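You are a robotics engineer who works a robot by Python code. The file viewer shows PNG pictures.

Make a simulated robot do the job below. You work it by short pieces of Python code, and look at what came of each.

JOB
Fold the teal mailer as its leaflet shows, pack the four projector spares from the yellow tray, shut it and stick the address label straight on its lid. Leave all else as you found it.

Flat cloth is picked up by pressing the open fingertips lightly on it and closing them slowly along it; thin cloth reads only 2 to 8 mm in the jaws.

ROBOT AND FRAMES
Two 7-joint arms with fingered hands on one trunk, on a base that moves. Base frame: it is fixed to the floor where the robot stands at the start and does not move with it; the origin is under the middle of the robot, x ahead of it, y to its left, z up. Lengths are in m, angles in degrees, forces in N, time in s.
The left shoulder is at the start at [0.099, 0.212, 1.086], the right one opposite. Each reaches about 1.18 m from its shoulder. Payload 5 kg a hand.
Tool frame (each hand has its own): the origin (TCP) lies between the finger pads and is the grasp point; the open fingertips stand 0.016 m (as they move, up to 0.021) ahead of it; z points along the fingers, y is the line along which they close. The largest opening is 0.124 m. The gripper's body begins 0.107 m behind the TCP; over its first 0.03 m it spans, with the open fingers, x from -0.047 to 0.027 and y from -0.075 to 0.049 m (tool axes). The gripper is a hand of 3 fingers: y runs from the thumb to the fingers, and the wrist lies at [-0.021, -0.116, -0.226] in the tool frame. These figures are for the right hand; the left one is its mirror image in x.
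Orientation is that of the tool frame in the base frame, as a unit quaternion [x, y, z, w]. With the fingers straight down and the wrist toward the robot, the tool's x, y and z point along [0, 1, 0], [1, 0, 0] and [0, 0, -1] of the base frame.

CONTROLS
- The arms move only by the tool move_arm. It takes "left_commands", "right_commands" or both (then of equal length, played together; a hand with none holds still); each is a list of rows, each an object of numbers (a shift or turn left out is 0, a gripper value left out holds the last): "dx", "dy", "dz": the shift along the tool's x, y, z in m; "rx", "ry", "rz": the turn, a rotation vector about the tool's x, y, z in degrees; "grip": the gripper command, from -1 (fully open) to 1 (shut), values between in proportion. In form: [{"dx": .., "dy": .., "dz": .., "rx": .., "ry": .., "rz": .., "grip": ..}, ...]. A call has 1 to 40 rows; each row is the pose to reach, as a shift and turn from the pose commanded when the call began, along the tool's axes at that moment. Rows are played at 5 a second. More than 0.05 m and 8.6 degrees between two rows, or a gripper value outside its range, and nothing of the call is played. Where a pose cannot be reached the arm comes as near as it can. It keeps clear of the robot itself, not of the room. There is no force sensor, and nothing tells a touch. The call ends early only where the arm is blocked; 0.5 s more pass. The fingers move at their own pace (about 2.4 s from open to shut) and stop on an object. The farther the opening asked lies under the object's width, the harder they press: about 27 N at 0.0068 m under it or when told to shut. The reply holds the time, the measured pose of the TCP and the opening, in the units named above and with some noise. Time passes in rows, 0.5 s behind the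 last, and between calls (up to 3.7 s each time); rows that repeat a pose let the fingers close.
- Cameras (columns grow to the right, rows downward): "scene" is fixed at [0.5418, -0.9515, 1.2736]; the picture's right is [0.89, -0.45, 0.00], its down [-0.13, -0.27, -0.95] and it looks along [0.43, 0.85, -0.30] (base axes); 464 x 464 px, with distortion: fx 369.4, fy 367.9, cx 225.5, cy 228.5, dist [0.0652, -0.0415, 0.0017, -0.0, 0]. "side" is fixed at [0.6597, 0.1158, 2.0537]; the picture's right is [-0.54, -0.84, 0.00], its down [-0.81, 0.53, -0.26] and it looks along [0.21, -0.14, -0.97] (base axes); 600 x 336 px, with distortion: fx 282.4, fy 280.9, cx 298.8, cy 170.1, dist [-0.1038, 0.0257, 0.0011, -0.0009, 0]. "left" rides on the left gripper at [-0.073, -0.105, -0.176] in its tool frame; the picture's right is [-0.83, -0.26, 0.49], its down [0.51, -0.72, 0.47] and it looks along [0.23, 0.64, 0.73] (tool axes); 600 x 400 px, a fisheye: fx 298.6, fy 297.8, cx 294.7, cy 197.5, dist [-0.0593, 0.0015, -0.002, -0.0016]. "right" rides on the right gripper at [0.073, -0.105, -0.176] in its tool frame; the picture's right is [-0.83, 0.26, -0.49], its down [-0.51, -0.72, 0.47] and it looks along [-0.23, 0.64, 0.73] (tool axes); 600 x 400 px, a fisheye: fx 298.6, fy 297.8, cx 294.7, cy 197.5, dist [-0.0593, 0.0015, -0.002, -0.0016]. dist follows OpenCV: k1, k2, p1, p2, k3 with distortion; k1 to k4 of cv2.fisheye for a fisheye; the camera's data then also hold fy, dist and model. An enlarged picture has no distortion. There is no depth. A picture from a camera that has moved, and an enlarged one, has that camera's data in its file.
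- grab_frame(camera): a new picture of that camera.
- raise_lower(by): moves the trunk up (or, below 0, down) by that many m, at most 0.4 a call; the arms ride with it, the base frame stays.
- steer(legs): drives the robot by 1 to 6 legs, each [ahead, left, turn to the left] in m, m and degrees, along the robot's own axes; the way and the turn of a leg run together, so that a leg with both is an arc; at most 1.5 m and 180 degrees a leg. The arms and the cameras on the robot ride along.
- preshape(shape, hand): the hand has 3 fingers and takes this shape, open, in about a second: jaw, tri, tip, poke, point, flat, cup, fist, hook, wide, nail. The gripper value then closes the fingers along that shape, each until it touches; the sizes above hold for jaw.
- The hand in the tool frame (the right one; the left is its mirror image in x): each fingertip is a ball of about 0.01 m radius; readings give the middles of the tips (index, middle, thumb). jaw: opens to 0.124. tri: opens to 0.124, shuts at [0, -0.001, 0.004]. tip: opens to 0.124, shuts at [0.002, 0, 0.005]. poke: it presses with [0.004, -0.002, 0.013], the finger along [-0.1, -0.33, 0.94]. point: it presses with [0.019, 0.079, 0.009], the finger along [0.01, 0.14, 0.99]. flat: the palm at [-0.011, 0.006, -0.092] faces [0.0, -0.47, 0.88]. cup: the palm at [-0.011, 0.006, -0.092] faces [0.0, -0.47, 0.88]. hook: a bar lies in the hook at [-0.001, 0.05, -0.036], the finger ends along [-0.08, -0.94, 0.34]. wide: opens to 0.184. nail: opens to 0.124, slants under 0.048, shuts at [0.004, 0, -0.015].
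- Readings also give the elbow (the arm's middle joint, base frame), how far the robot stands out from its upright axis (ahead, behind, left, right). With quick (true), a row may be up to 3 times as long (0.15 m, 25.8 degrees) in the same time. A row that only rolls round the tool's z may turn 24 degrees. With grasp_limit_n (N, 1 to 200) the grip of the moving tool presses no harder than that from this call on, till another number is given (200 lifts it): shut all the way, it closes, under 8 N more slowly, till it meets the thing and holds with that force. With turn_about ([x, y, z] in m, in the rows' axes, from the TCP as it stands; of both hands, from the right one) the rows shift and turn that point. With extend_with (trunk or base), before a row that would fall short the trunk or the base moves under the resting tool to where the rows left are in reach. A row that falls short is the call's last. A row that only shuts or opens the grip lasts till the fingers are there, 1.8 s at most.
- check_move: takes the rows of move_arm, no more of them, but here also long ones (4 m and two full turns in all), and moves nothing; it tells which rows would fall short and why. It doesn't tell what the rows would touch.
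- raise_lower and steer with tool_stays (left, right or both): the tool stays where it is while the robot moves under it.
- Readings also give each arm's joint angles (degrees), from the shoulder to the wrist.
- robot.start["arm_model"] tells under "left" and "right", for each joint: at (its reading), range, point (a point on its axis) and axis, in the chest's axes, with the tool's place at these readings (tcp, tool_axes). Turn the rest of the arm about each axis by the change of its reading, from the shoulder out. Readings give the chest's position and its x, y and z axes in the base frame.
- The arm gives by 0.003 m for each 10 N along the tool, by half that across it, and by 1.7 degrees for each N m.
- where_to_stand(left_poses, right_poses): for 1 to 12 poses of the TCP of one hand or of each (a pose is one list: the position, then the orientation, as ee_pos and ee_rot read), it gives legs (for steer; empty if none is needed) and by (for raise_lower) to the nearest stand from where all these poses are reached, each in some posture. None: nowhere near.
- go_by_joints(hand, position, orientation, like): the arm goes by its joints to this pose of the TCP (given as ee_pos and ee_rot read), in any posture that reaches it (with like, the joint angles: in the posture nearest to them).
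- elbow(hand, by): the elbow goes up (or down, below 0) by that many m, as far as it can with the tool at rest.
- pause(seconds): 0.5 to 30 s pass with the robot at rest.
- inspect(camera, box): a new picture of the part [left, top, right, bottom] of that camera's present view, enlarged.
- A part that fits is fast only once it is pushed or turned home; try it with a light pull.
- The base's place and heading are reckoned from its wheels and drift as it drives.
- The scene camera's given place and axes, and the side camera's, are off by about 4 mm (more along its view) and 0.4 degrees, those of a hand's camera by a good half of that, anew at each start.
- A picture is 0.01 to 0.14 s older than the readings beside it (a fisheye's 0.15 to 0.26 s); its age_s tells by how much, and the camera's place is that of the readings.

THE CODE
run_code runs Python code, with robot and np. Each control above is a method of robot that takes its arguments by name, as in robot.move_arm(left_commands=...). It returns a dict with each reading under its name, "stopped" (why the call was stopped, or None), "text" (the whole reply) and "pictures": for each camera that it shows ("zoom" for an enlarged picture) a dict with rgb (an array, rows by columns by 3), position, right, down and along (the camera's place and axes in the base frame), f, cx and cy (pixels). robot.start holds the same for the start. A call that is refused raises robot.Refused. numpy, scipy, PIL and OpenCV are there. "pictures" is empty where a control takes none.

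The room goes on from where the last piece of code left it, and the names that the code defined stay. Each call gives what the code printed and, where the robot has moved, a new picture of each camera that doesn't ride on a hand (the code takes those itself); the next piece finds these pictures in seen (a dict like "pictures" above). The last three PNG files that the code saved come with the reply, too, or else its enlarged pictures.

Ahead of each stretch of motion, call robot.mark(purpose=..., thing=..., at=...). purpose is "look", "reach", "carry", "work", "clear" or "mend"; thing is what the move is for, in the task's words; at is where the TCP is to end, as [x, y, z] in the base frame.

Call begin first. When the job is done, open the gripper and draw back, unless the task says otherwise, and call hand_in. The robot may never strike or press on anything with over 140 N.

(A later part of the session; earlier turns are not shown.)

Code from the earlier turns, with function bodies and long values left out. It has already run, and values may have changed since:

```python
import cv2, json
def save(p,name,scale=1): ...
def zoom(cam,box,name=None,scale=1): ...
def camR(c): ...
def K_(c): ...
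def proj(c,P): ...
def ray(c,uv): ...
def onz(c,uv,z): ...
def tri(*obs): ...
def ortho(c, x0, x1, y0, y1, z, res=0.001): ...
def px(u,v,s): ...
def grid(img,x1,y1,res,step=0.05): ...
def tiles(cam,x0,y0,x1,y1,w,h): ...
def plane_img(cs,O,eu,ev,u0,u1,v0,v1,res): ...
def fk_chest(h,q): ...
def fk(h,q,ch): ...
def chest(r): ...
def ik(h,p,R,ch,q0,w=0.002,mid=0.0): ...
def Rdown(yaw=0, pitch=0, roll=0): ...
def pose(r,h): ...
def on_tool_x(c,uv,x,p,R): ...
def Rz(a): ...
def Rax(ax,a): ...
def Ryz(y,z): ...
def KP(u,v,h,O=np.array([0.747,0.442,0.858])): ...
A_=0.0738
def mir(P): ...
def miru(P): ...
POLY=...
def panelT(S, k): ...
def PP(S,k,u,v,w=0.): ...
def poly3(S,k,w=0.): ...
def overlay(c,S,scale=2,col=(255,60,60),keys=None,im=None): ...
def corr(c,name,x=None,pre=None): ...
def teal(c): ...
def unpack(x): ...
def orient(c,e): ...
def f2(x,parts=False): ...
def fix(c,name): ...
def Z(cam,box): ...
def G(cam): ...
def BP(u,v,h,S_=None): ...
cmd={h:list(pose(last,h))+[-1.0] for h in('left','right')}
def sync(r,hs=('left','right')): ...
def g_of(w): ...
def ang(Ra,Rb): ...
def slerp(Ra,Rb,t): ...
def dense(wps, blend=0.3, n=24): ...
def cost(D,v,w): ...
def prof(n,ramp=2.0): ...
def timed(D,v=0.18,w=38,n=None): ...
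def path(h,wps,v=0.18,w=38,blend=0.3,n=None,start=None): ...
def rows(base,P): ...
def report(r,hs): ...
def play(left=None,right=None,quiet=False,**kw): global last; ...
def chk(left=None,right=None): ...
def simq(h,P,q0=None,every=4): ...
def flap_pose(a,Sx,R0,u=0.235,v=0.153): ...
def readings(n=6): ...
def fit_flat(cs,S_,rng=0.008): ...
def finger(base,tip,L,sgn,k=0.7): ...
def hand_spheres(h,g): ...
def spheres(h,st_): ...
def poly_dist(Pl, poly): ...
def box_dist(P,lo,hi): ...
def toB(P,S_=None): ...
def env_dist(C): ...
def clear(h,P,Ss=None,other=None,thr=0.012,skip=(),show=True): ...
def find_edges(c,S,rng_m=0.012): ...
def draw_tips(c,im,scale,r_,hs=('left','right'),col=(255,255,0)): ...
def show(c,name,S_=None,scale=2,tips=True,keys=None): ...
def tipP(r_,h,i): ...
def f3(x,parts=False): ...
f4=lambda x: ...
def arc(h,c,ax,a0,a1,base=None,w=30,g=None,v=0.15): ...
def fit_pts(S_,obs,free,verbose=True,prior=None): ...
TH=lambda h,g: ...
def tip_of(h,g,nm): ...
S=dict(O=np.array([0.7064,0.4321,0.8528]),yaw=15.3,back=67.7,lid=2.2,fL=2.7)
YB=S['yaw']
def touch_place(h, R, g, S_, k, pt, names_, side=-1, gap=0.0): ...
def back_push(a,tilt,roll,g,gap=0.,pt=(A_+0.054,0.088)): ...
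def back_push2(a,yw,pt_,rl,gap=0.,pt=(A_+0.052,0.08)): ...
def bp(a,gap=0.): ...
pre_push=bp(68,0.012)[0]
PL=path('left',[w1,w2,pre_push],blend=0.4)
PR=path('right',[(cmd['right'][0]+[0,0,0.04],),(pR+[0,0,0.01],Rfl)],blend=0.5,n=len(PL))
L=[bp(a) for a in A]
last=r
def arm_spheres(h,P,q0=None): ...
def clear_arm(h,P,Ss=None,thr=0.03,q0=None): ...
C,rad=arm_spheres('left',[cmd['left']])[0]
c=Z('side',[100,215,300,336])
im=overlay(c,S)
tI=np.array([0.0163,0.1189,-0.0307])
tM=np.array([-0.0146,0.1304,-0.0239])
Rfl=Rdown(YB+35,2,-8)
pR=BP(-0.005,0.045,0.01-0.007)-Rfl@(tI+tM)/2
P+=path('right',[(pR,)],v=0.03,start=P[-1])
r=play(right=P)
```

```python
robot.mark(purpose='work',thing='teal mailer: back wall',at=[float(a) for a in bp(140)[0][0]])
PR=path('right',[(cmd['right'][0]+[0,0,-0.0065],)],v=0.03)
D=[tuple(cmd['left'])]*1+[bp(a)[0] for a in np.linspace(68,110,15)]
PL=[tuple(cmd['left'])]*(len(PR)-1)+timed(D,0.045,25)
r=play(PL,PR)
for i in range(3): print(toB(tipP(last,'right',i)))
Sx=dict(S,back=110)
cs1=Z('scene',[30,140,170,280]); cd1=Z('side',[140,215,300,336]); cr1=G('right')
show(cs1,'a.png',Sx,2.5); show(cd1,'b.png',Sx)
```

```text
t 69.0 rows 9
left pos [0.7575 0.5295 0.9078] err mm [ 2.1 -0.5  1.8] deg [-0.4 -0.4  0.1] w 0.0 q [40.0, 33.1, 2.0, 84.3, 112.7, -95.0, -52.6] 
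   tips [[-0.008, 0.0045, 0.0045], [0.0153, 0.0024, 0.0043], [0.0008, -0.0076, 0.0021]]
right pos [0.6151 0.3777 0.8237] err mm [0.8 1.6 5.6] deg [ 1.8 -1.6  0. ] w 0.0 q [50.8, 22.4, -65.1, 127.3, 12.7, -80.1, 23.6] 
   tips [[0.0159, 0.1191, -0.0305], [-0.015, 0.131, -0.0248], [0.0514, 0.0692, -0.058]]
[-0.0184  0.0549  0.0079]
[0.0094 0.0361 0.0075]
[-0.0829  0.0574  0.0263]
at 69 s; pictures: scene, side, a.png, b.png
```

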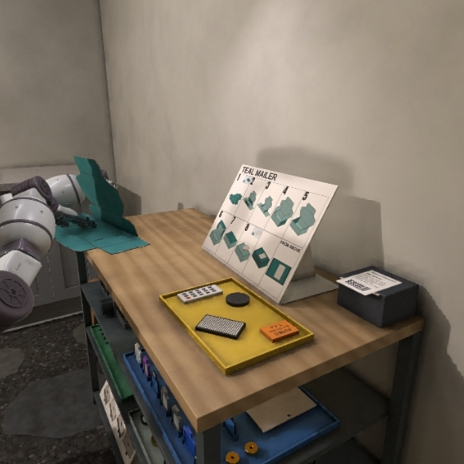

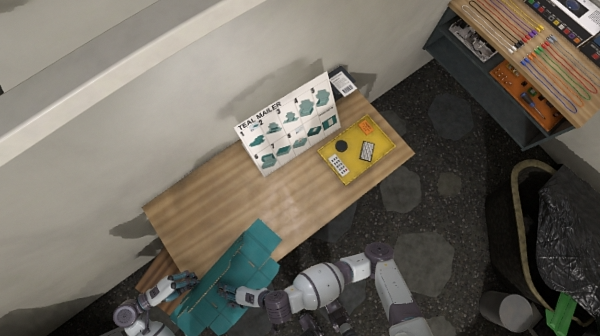

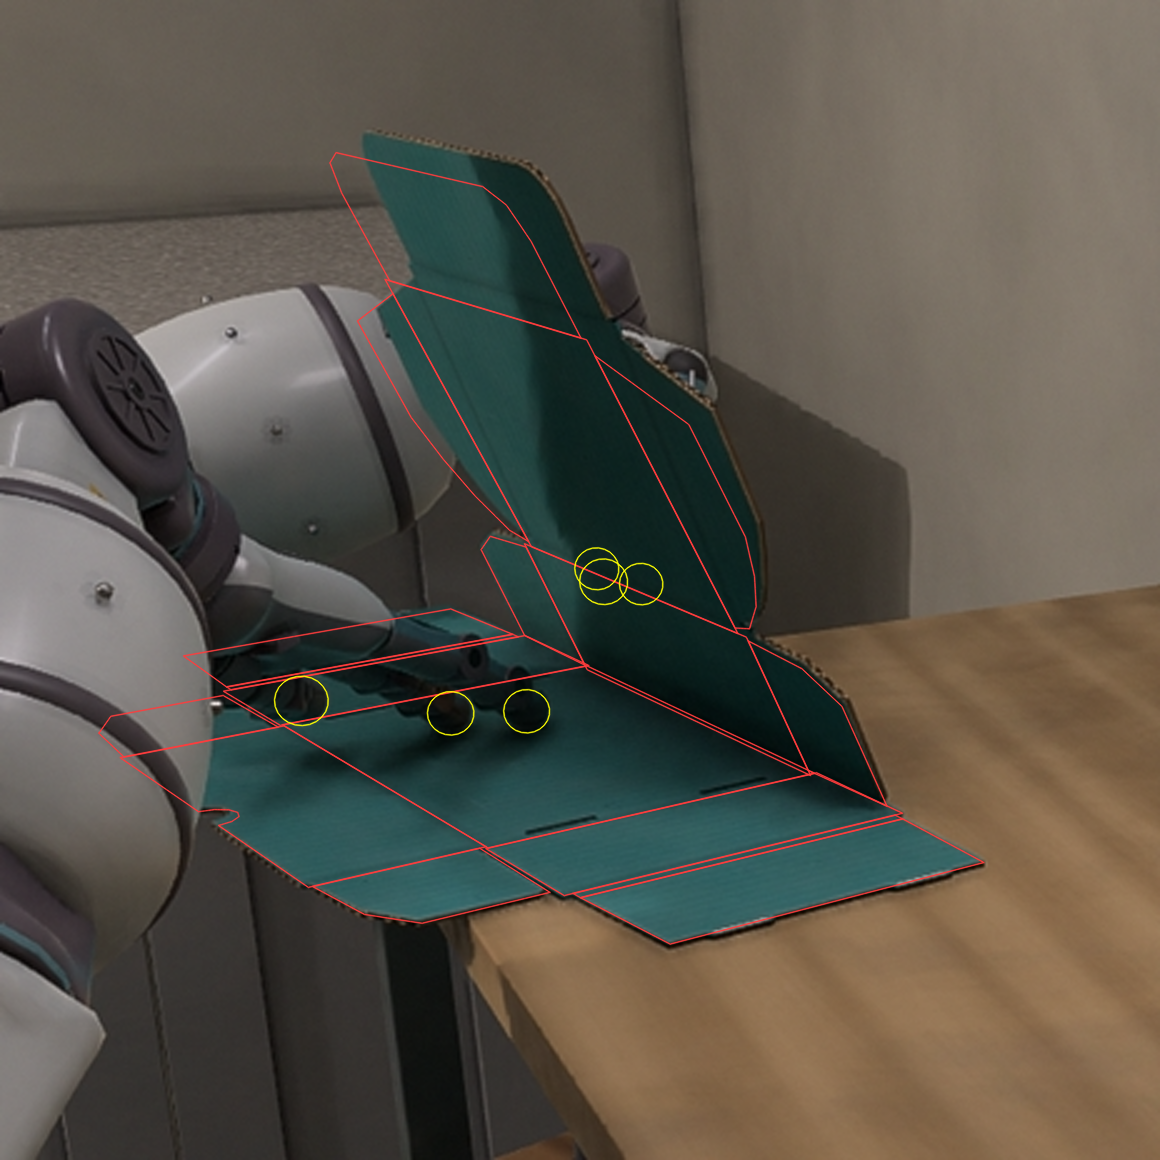

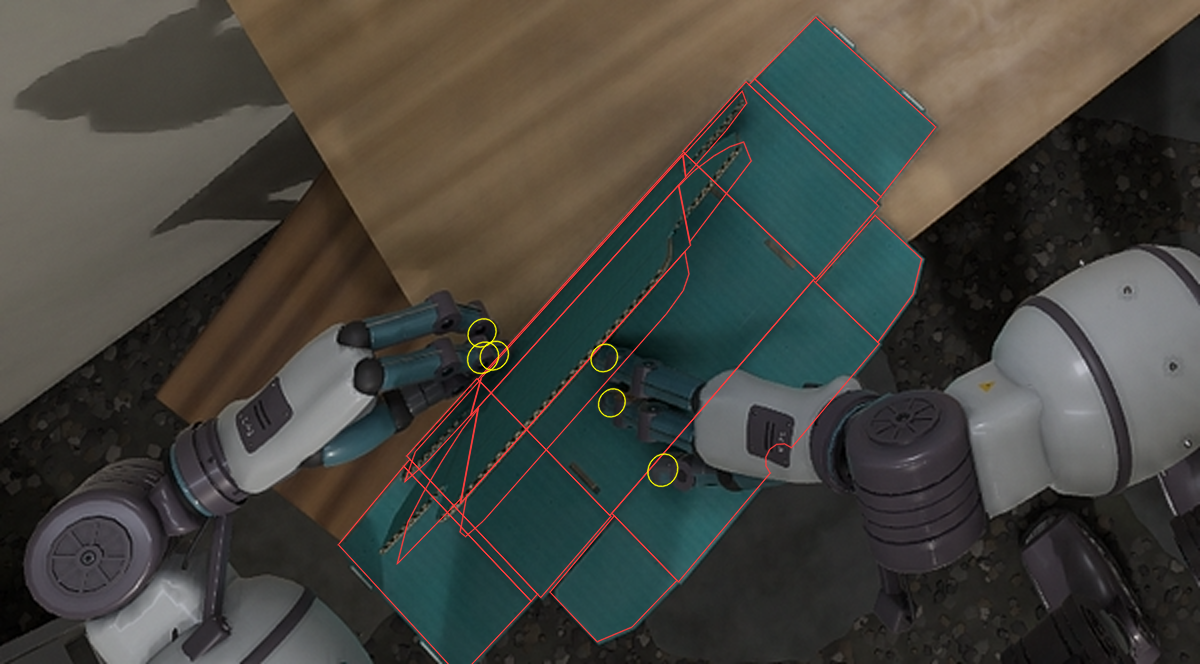

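```python
D=[bp(a)[0] for a in np.linspace(110,143,15)]
r=play(left=timed(D,0.04,25))
Sx=dict(S,back=139)
cs1=Z('scene',[20,140,160,280]); cd1=Z('side',[140,215,300,336]); cr1=G('right')
show(cs1,'a.png',Sx,2.5); show(cd1,'b.png',Sx); show(cr1,'c.png',Sx)
```

```text
t 70.6 rows 6
left pos [0.7322 0.5238 0.8997] err mm [2.8 0.9 2.2] deg [ 0.1 -0.1 -0.2] w 0.0 q [33.6, 33.0, 6.0, 94.0, 109.2, -92.0, -63.4] 
   tips [[-0.008, 0.0045, 0.0045], [0.0153, 0.0024, 0.0043], [0.0021, -0.0063, 0.0021]]
at 71 s; pictures: scene, side, a.png, b.png, c.png
```

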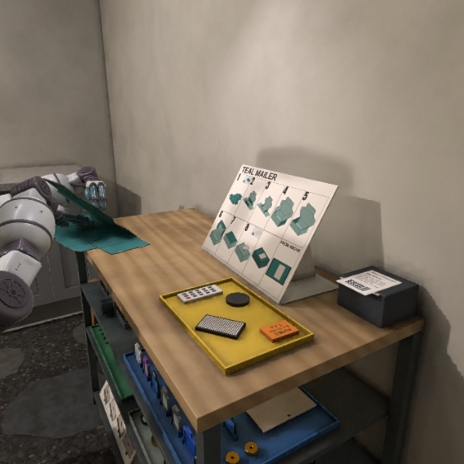

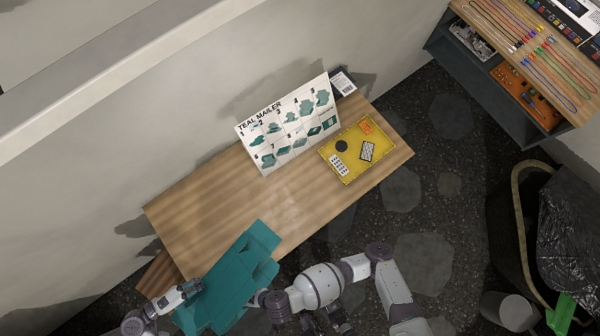

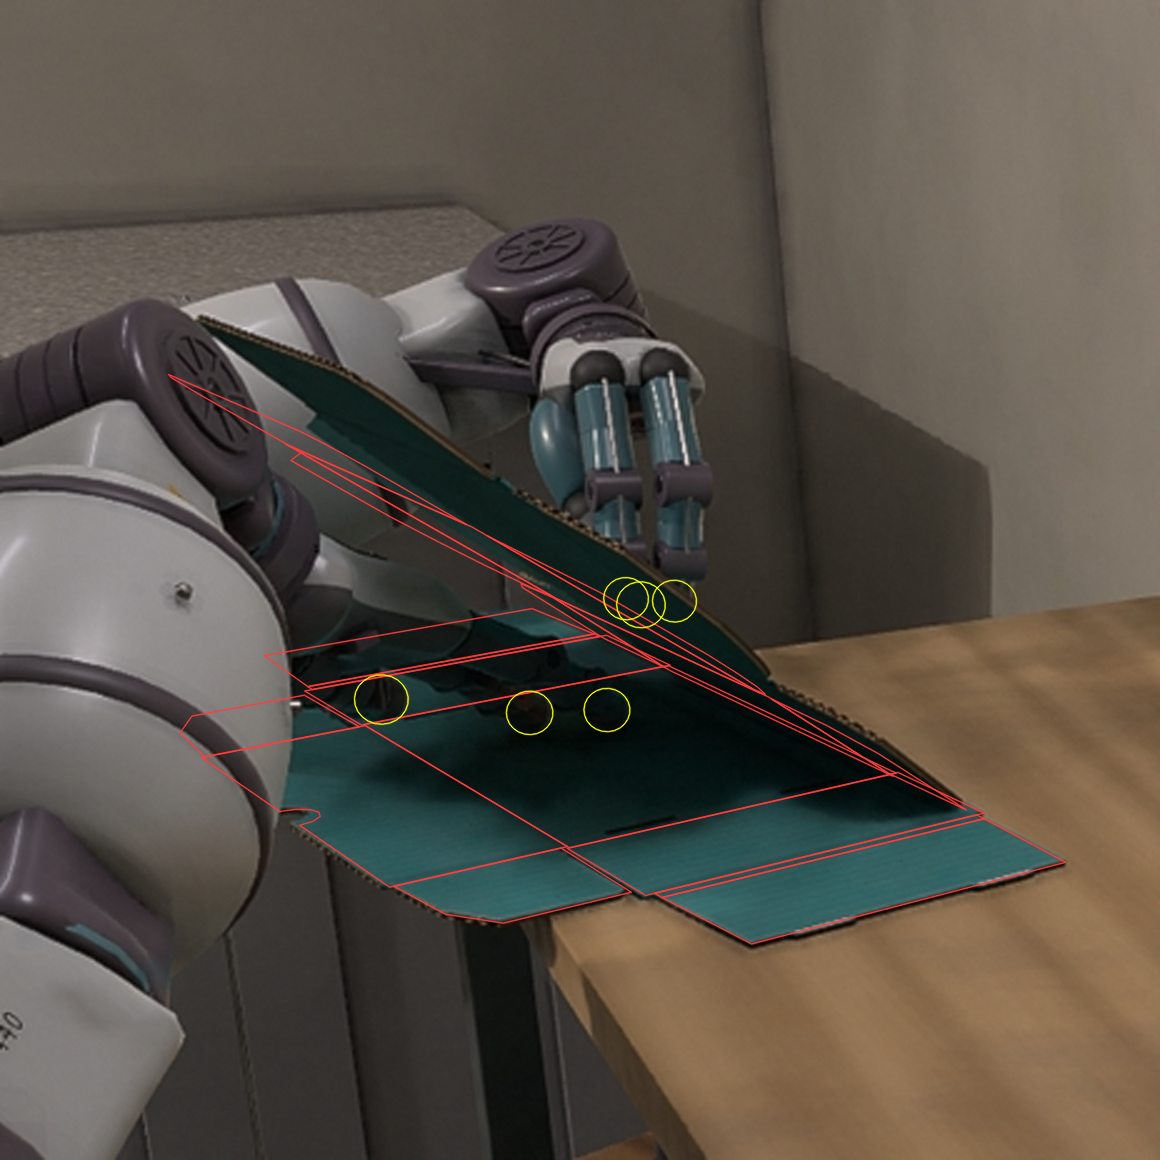

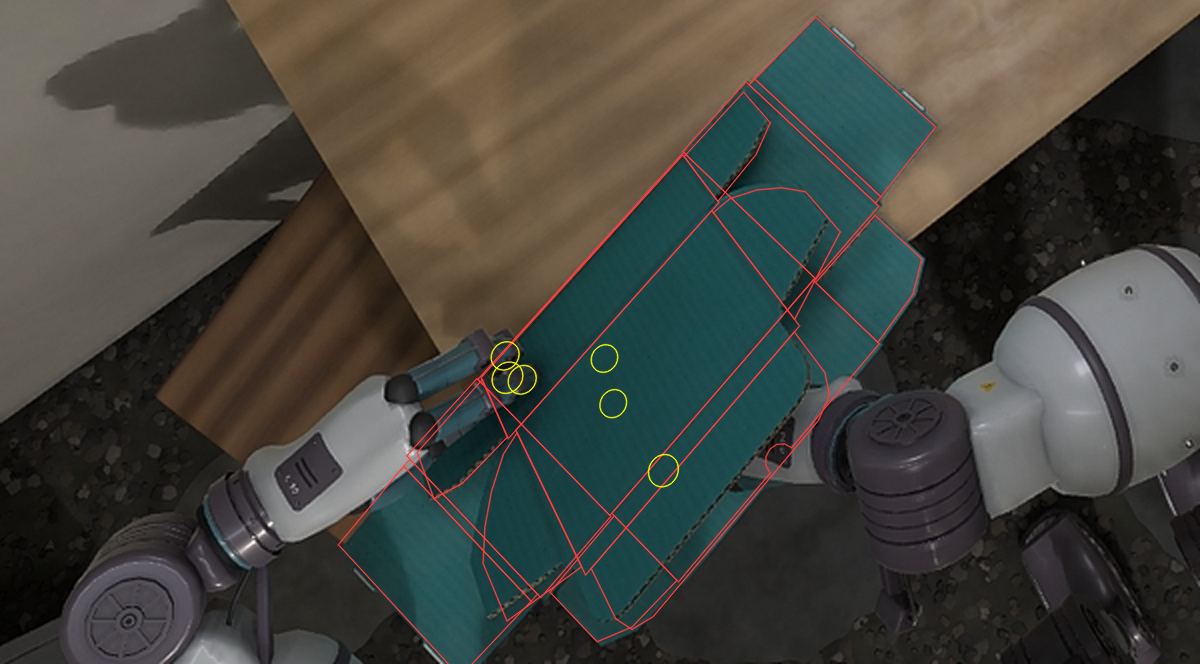

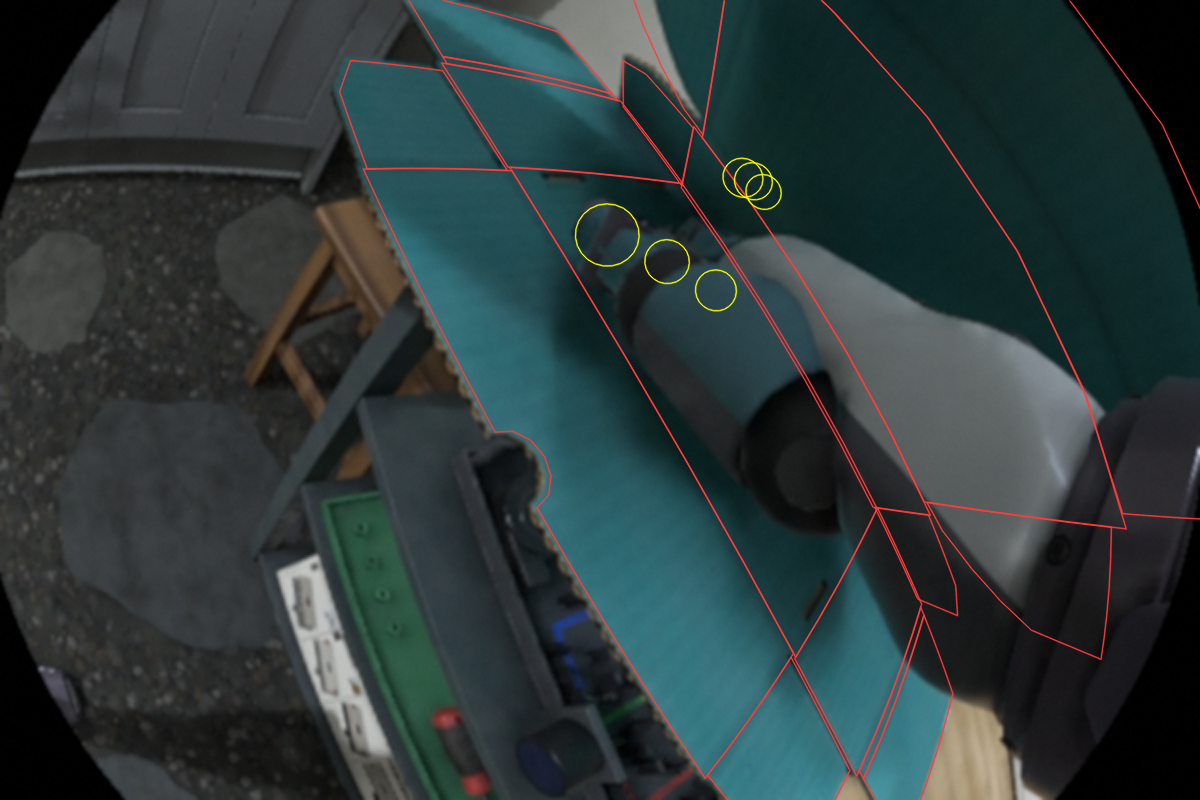

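```python
obs=[(cd1,2,(828,219),'fR',(0.2618,-0.1675)),(cd1,2,(488,617),'fL',(0.2618,0.1675)),(cd1,2,(767,122),'eBR',(0.1283,-0.1816)),(cs1,2.5,(497,479),'lid',(0.2908,-0.1047)),(cs1,2.5,(308,426),'fL',(0.2618,0.1675))]
fit_pts(dict(S,back=133),obs[:4],['back','lid'])
D=[bp(a)[0] for a in np.linspace(143,78,20)]
robot.mark(purpose='clear',thing='teal mailer: back wall',at=[float(a) for a in D[-1][0]])
r=play(left=timed(D,0.06,25))
Sx=dict(S,back=88)
cs1=Z('scene',[40,130,180,270]); cd1=Z('side',[140,215,300,336])
show(cs1,'a.png',Sx,2.5); show(cd1,'b.png',Sx)
```

```text
{'back': 136.3, 'lid': -1.9} res mm [2.4 2.1 1.3 2.6]
t 73.2 rows 8
left pos [0.7851 0.5379 0.9001] err mm [1.  0.  0.4] deg [-0.1 -0.2 -0.2] w 0.0 q [46.4, 32.1, -2.0, 72.4, 115.1, -98.8, -43.8] 
   tips [[-0.008, 0.0045, 0.0045], [0.0153, 0.0024, 0.0043], [0.0008, -0.0069, 0.0022]]
at 73 s; pictures: scene, side, a.png, b.png
```

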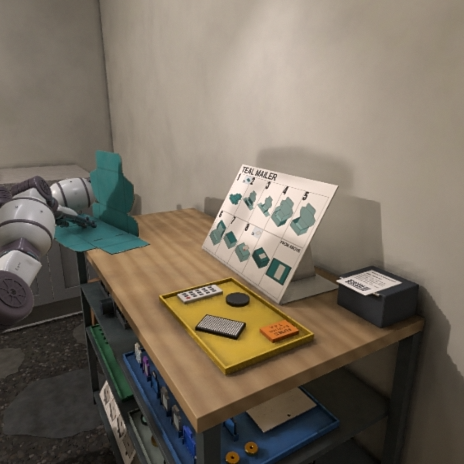

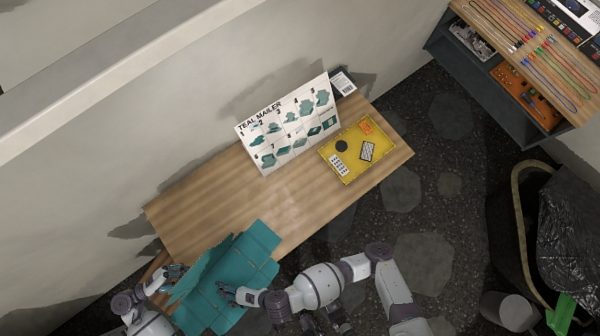

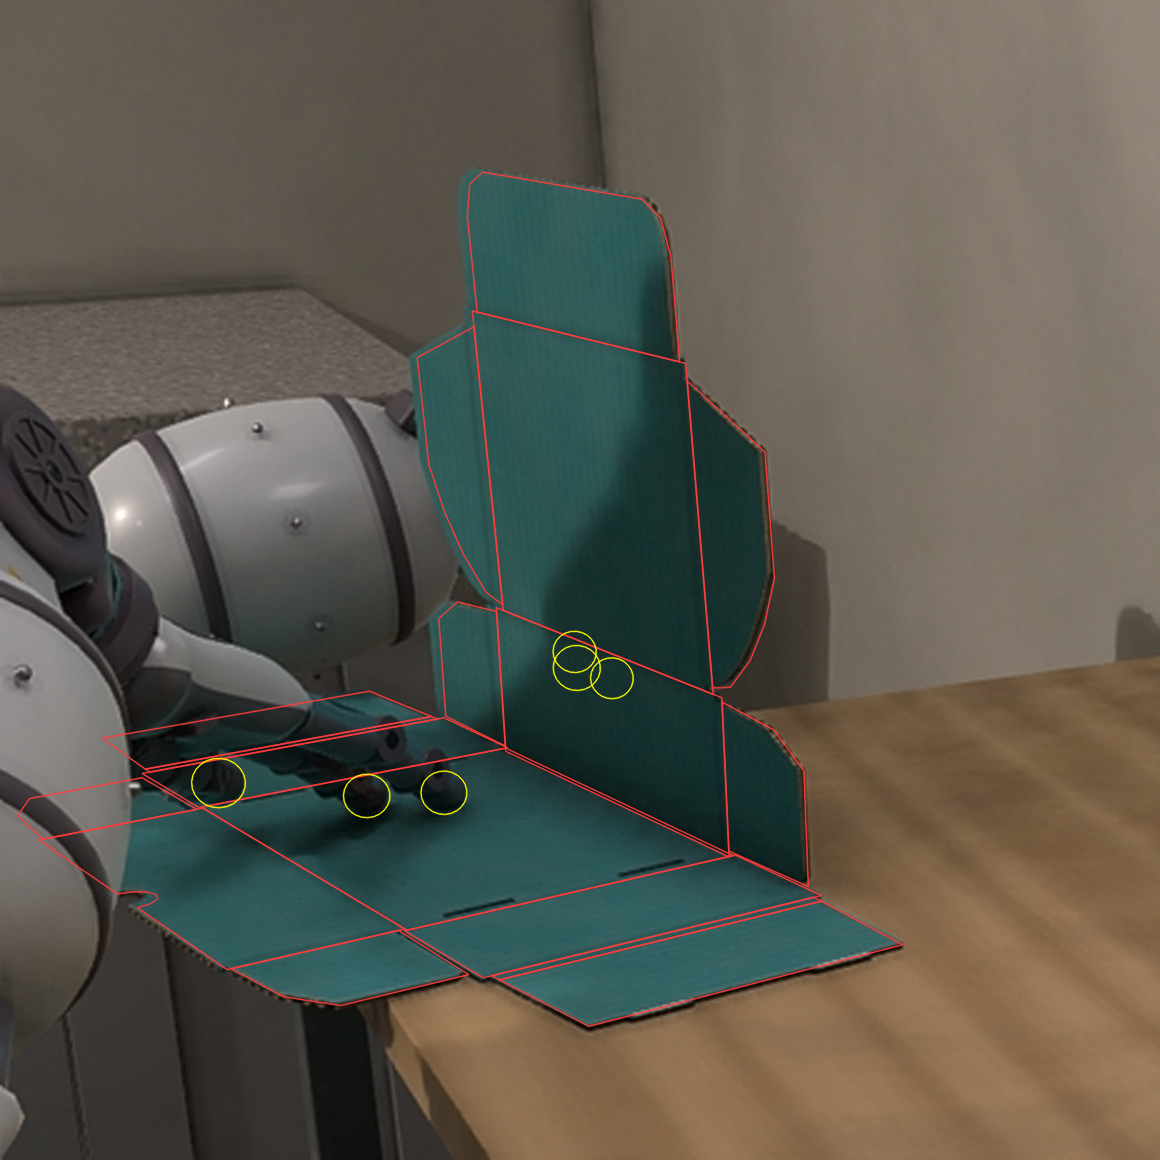

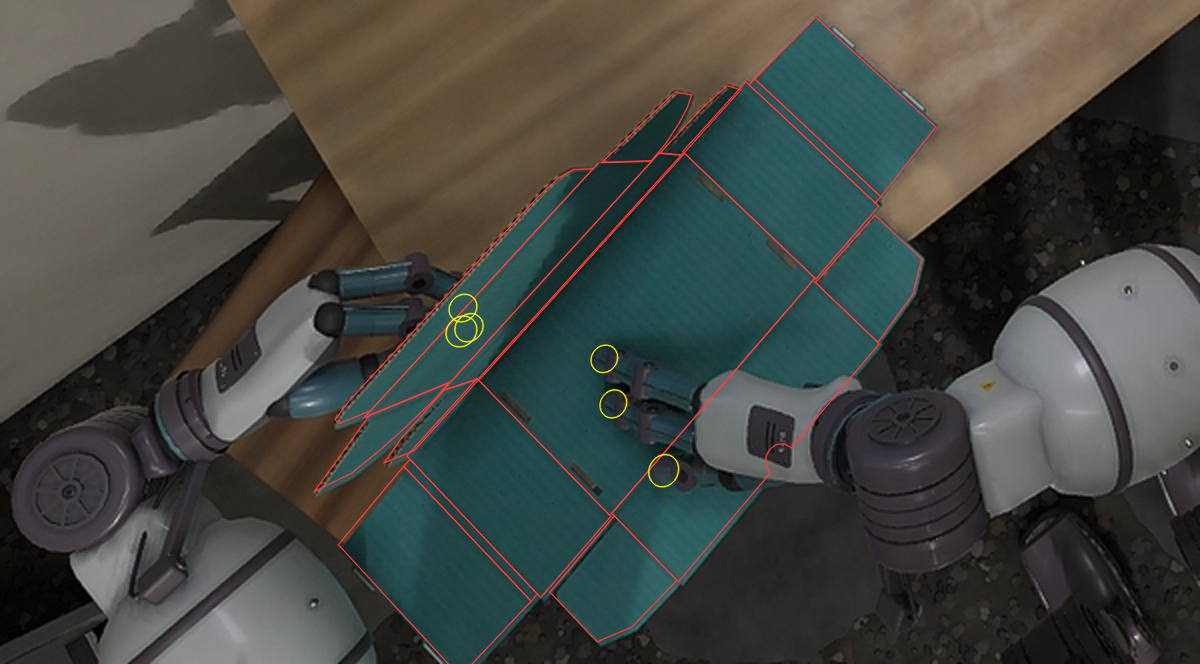

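```python
S.update(back=90.0,lid=0.5,fL=2.0); S['O']=np.array([0.7058,0.4325,0.8528]); S['yaw']=YB=15.4
SHAPE={'left':'jaw','right':'flat'}
_hs0=hand_spheres
def hand_from_tips(h,tips):
    out=[]
    def cap(a,b,r,n,name):
        for t in np.linspace(0,1,n): out.append((np.array(a)+(np.array(b)-np.array(a))*t,r,name))
    for nm,b,t,L,s_ in (('idx',(0.008,0.03,-0.092),tips[0],(.052,.032,.021),1),('mid',(-0.025,0.039,-0.096),tips[1],(.057,.036,.022),1),('th',(0,-0.037,-0.113),tips[2],(.0505,.044,.029),-1)):
        J=finger(b,t,L,s_); cap(J[0],J[1],0.018 if nm=='th' else 0.012,5,nm+'1'); cap(J[1],J[2],0.012,4,nm+'2'); out.append(((J[2]+J[3])/2,0.0098,nm+'3')); out.append((J[3],0.0102 if nm=='th' else 0.0093,nm+'T'))
    for xx in (-0.016,0.004): cap((xx,-0.055,-0.138),(xx,0.03,-0.108),0.021,7,'palm')
    cap((-0.021,-0.066,-0.16),(-0.021,-0.09,-0.192),0.033,3,'flange'); cap((-0.024,-0.116,-0.226),(-0.018,-0.116,-0.226),0.052,2,'drum')
    cap((0.0,-0.085,-0.18),(0.07,-0.113,-0.188),0.009,6,'stalk'); out.append((np.array([0.077,-0.113,-0.187]),0.019,'cam'))
    C=np.array([o[0] for o in out])
    if h=='left': C[:,0]*=-1
    return C,np.array([o[1] for o in out]),[o[2] for o in out]
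_hc2={}
def hand_spheres(h,g):
    key=(h,SHAPE[h],round(g,2))
    if key not in _hc2:
        if SHAPE[h]=='flat': tips=[(0.0163,0.1189,-0.0307),(-0.0146,0.1304,-0.0239),(0.0514,0.0692,-0.058)]
        else:
            w=(1-g)/2*(0.184 if SHAPE[h]=='wide' else 0.124); y=w/2+0.0096; z=0.0045 if w<0.124 else 0.0045-0.024*((w-0.124)/0.06)**1.5
            tips=[(0.0085,y,z),(-0.016,y,z),(0,-y-0.001,z-0.0013)]
        _hc2[key]=hand_from_tips(h,tips)
    return _hc2[key]
def fp(a,gap=0.):
    R=Rdown(YB+40,np.interp(a,[0,60,140],[26,18,2])); Si=dict(S,front=a)
    return (touch_place('right',R,-1.0,Si,'front',(-A_-np.interp(a,[0,90,140],[0.057,0.056,0.054]),-0.045),('midT',),-1,gap),R,-1.0),Si
RL=Rdown(YB-90,0.8,0); holdL=BP(0.004,0.0,0.8635-S['O'][2]); gh=g_of(0.075)
p0,R0_=cmd['left'][0],cmd['left'][1]
PL=path('left',[(BP(0.11,0.225,0.06),slerp(R0_,RL,0.2),1.0),(BP(0.0,0.215,0.075),slerp(R0_,RL,0.85),0.6),(holdL+[0,0,0.06],RL,gh),(holdL+[0,0,0.016],)],blend=0.45)
PL+=path('left',[(holdL,)],v=0.035,start=PL[-1])
f0=fp(0,0.008)[0]
PR=path('right',[(cmd['right'][0]+[0,0,0.03],),(f0[0]+Rz(YB)@[-0.04,-0.01,0.05],f0[1]),(f0[0]+Rz(YB)@[-0.04,-0.01,0.0],),f0],blend=0.4,v=0.14)
print(len(PL),len(PR)); clear('left',PL,S,PR,thr=0.012); clear('right',PR,S,PL,thr=0.012); clear_arm('left',PL,S); clear_arm('right',PR,S); simq('left',PL); qR=simq('right',PR)
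A=np.linspace(0,140,15); F=[fp(a) for a in A]
clear('right',[f[0] for f in F],[f[1] for f in F],[PL[-1]],thr=0.008); clear('left',[PL[-1]]*15,[f[1] for f in F],thr=0.01,skip=('base','table')); simq('right',[f[0] for f in F],qR)
```

```text
20 12
left 20 rows: base/idx3 7@19, base/idxT -2@19, base/mid2 12@19, base/mid3 5@19, base/midT -2@19, base/th3 10@19, base/thT -3@19, fL/drum 0@19, fL/mid1 3@7, fL/mid2 6@6, fL/palm 10@7, lid/drum -2@19, table/idx3 9@19, table/idxT -0@19, table/mid3 7@19, table/midT -0@19, table/thT -1@19, tuck/drum -5@14, tuck/flange 12@12
right 12 rows: base/idx2 11@0, base/idx3 7@0, base/idxT 2@0, base/mid2 11@0, base/mid3 6@0, base/midT -0@0, front/mid2 0@11, front/mid3 5@10, front/midT 8@10, table/idx3 9@0, table/idxT 4@0, table/mid3 8@0, table/midT 2@0
left arm: 
right arm: 
0 [0.78  0.555 0.901] [  46.   33.   -1.   73.  115. -100.  -44.] 0.0 0.0 elbow [0.39 0.72 0.93]
4 [0.728 0.666 0.916] [  41.   46.    2.   80.  112. -102.  -53.] 0.0 0.0 elbow [0.34 0.8  0.97]
8 [0.664 0.603 0.926] [ 27.  50.   7. 113.  94. -91. -49.] 0.0 0.0 elbow [0.26 0.82 0.98]
12 [0.7   0.466 0.924] [ 40.  42. -10. 120.  78. -90. -36.] 0.0 0.0 elbow [0.34 0.77 0.95]
16 [0.71  0.434 0.876] [ 39.  39. -15. 118.  71. -87. -37.] 0.0 0.0 elbow [0.34 0.75 0.93]
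19 [0.71  0.434 0.864] [ 38.  39. -16. 117.  71. -86. -38.] 0.0 0.0 elbow [0.33 0.75 0.92]
0 [0.614 0.376 0.832] [ 52.  21. -65. 127.  15. -84.  23.] 0.0 0.0 elbow [ 0.44 -0.11  0.89]
4 [0.544 0.311 0.825] [ 40.  39. -63. 139.  10. -61.  25.] 0.0 0.0 elbow [ 0.33 -0.24  0.91]
8 [0.483 0.255 0.775] [ 23.  53. -59. 137.  -2. -29.  30.] 0.0 0.0 elbow [ 0.22 -0.33  0.97]
11 [0.519 0.275 0.755] [ 28.  49. -61. 132.   1. -29.  28.] 0.0 0.0 elbow [ 0.25 -0.31  0.95]
right 15 rows: front/idxT 7@0, front/mid2 -7@0, front/mid3 -3@0, front/midT -0@10
left 15 rows: fL/drum 0@0, front/idx1 7@14, front/idx2 2@14, front/th2 10@14, lid/drum -2@0, tuck/drum -4@0
0 [0.519 0.275 0.763] [ 28.  49. -61. 133.   2. -30.  28.] 0.0 0.0 elbow [ 0.25 -0.31  0.95]
4 [0.522 0.271 0.812] [ 36.  50. -62. 140.  10. -43.  27.] 0.0 0.0 elbow [ 0.29 -0.31  0.96]
8 [0.547 0.273 0.851] [ 46.  47. -63. 142.  22. -56.  26.] 0.0 0.0 elbow [ 0.35 -0.3   0.96]
12 [0.58  0.278 0.867] [ 55.  42. -63. 138.  32. -68.  25.] 0.0 0.0 elbow [ 0.41 -0.26  0.97]
14 [0.595 0.28  0.866] [ 58.  39. -63. 136.  36. -72.  24.] 0.0 0.0 elbow [ 0.44 -0.25  0.97]
at 73 s; pictures: none, as the robot has not moved
```

```python
def fp(a,gap=0.):
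    R=Rdown(YB+40,np.interp(a,[0,60,140],[34,28,20])); Si=dict(S,front=a)
    return (touch_place('right',R,-1.0,Si,'front',(-A_-np.interp(a,[0,90,140],[0.057,0.056,0.054]),-0.045),('midT',),-1,gap),R,-1.0),Si
RL=Rdown(YB-90,0.8,5); holdL=BP(0.012,0.0,0.8635-S['O'][2])
PL=path('left',[(BP(0.115,0.245,0.05),slerp(R0_,RL,0.2),1.0),(BP(-0.01,0.235,0.06),slerp(R0_,RL,0.85),0.7),(holdL+Rz(YB)@[-0.008,0,0.055],RL,gh),(holdL+[0,0,0.016],)],blend=0.45)
PL+=path('left',[(holdL,)],v=0.035,start=PL[-1])
f0=fp(0,0.012)[0]
PR=path('right',[(cmd['right'][0]+[0,0,0.03],),(f0[0]+Rz(YB)@[-0.04,-0.01,0.055],f0[1]),(f0[0]+Rz(YB)@[-0.04,-0.01,0.0],),f0],blend=0.4,n=len(PL)-2)
print(len(PL),len(PR)); clear('left',PL,S,PR,thr=0.012,skip=('base','table')); clear('right',PR,S,PL,thr=0.012); clear_arm('left',PL,S); clear_arm('right',PR,S); qR=simq('right',PR)
A=np.linspace(0,140,15); F=[fp(a) for a in A]
clear('right',[f[0] for f in F],[f[1] for f in F],[PL[-1]],thr=0.008); clear('left',[PL[-1]]*15,[f[1] for f in F],thr=0.012,skip=('base','table')); simq('right',[f[0] for f in F],qR)
chk(PL,PR+[f[0] for f in F])
```

```text
21 19
left 21 rows: fL/drum 11@20, lid/drum 9@20, tuck/drum 6@16
right 19 rows: base/idx2 6@0, base/idx3 2@0, base/idxT -4@0, base/mid2 5@0, base/mid3 1@0, base/midT -6@0, front/mid2 8@18, front/mid3 11@17, table/idx2 8@0, table/idx3 4@0, table/idxT -2@0, table/mid2 7@0, table/mid3 3@0, table/midT -4@0
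left arm: 
right arm: 
0 [0.614 0.376 0.826] [ 52.  22. -65. 127.  15. -83.  23.] 0.0 0.0 elbow [ 0.43 -0.11  0.89]
4 [0.58  0.345 0.832] [ 46.  31. -64. 135.  11. -71.  24.] 0.0 0.0 elbow [ 0.38 -0.18  0.89]
8 [0.534 0.304 0.812] [ 33.  43. -62. 138.   3. -46.  27.] 0.0 0.0 elbow [ 0.28 -0.27  0.92]
12 [0.491 0.266 0.783] [ 17.  51. -54. 135.  -8. -20.  32.] 0.0 0.0 elbow [ 0.19 -0.32  0.96]
16 [0.512 0.277 0.737] [ 19.  48. -55. 128.  -8. -15.  31.] 0.0 0.0 elbow [ 0.2  -0.3   0.94]
18 [0.526 0.285 0.737] [ 22.  47. -57. 127.  -7. -16.  31.] 0.0 0.0 elbow [ 0.21 -0.3   0.93]
right 15 rows: front/mid2 -4@0, front/mid3 -1@0, front/midT -0@5
left 15 rows: fL/drum 11@0, front/idx1 9@14, front/idx2 6@14, lid/drum 9@0, tuck/drum 7@0
0 [0.526 0.285 0.749] [ 22.  47. -57. 128.  -7. -17.  31.] 0.0 0.0 elbow [ 0.21 -0.3   0.93]
4 [0.529 0.281 0.794] [ 29.  50. -60. 135.   0. -28.  30.] 0.0 0.0 elbow [ 0.25 -0.31  0.95]
8 [0.555 0.285 0.827] [ 38.  49. -62. 137.   9. -37.  29.] 0.0 0.0 elbow [ 0.3  -0.31  0.96]
12 [0.589 0.291 0.833] [ 46.  47. -64. 135.  17. -43.  27.] 0.0 0.0 elbow [ 0.35 -0.3   0.96]
14 [0.603 0.293 0.827] [ 48.  46. -65. 133.  20. -45.  26.] 0.0 0.0 elbow [ 0.37 -0.29  0.96]
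every row is in reach
left fingertips at the last pose, as now bent (base frame): [[0.712, 0.429, 0.859], [0.734, 0.437, 0.862], [0.718, 0.443, 0.862]]
right fingertips at the last pose, as now bent (base frame): [[0.647, 0.385, 0.896], [0.681, 0.379, 0.895], [0.587, 0.359, 0.906]]
at 73 s; pictures: scene, side
```

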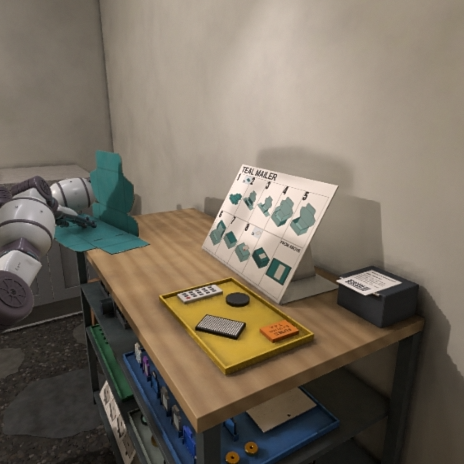

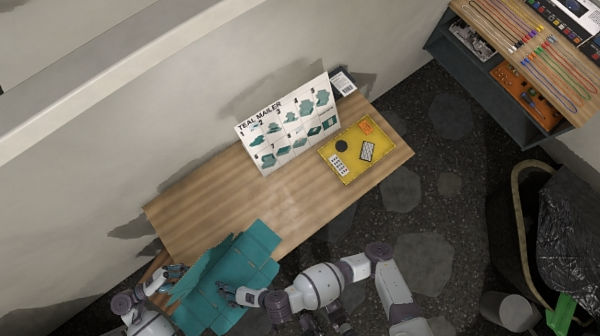

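```python
robot.mark(purpose='reach',thing='teal mailer (base and front wall)',at=[float(a) for a in f0[0]])
r=play(PL,PR)
cd0=Z('side',[140,215,300,336]); show(cd0,'a.png',S); show(Z('scene',[40,130,180,270]),'b.png',S,2.5)
```

```text
t 78.6 rows 21
left pos [0.7183 0.4338 0.8695] err mm [ 0.9 -1.9  6. ] deg [ 0.1 -0.1 -0.1] w 0.0743 q [39.1, 42.7, -18.8, 119.1, 69.4, -79.9, -38.4] 
   tips [[-0.0093, 0.0473, 0.0054], [0.0155, 0.0472, 0.0051], [0.0013, -0.0478, 0.0044]]
right pos [0.5266 0.2842 0.7375] err mm [ 0.8 -0.5  0.7] deg [0.1 0.1 0.1] w 0.0 q [22.4, 47.0, -57.2, 126.6, -7.9, -15.9, 32.5] 
   tips [[0.0167, 0.1196, -0.0298], [-0.0149, 0.1312, -0.0247], [0.0514, 0.0692, -0.058]]
at 79 s; pictures: scene, side, a.png, b.png
```

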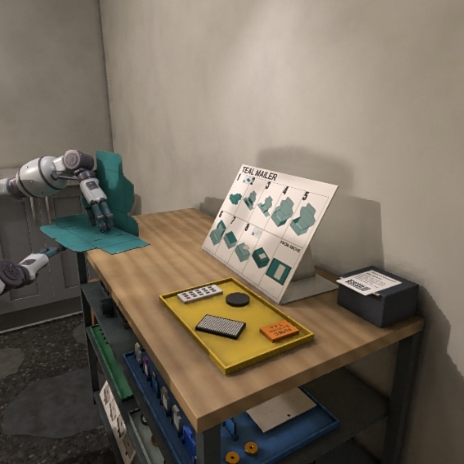

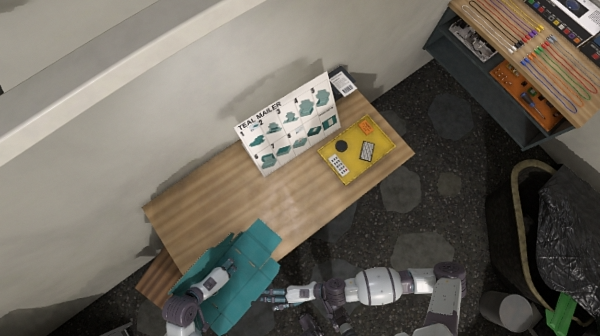

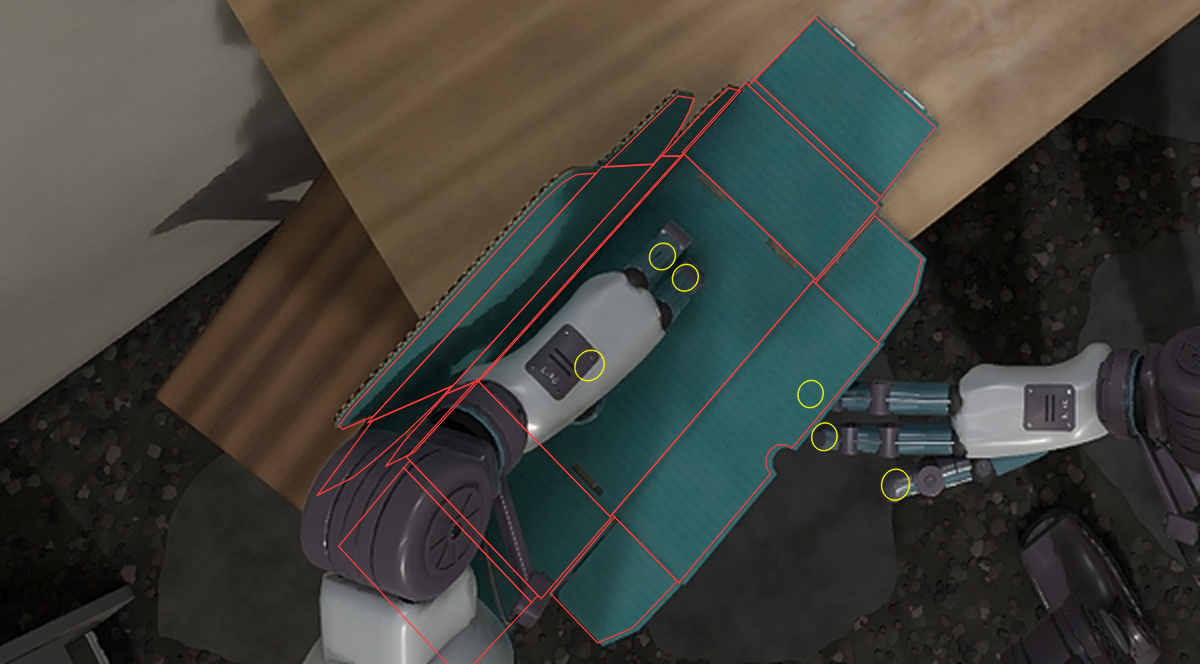

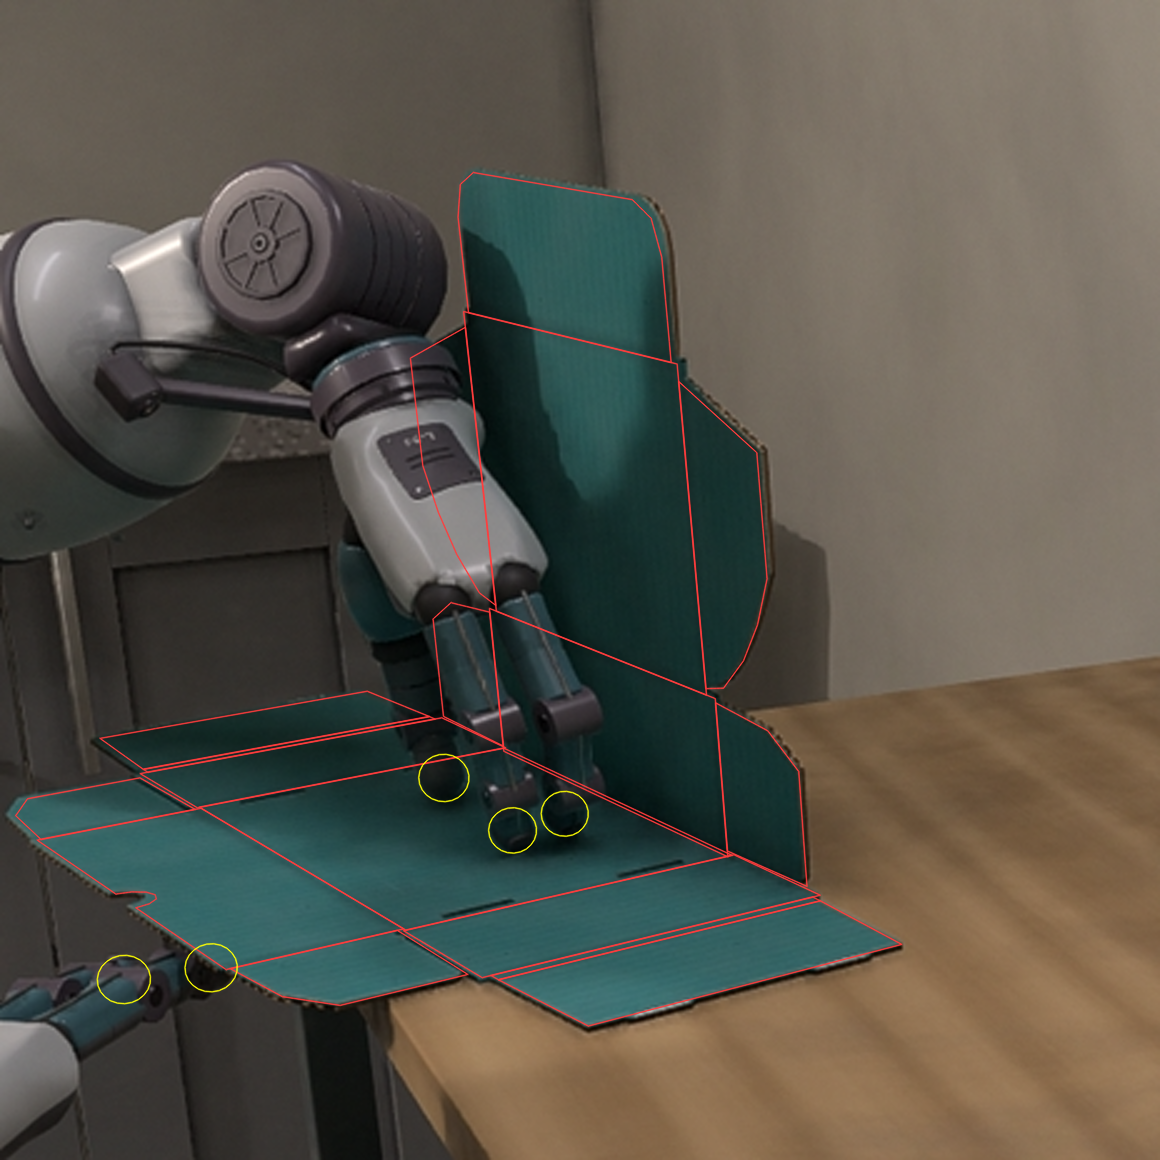

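```python
D=[tuple(cmd['right'])]+[fp(a)[0] for a in np.linspace(0,133,40)]
robot.mark(purpose='work',thing='teal mailer: front wall',at=[float(a) for a in D[-1][0]])
r=play(right=timed(D,0.06,25))
Sx=dict(S,front=130)
cs1=Z('scene',[60,190,160,270]); cd1=Z('side',[170,245,290,336]); cl1=G('left')
show(cs1,'a.png',Sx,2.5); show(cd1,'b.png',Sx); show(cl1,'c.png',Sx)
```

```text
t 81.9 rows 14
right pos [0.5972 0.2927 0.8324] err mm [-1.3  0.5  2.3] deg [ 0.5 -0.9  0.7] w 0.0 q [49.0, 47.0, -66.2, 134.1, 17.9, -42.4, 27.8] 
   tips [[0.0167, 0.1196, -0.0298], [-0.0165, 0.1352, -0.029], [0.0514, 0.0692, -0.058]]
at 82 s; pictures: scene, side, a.png, b.png, c.png
```

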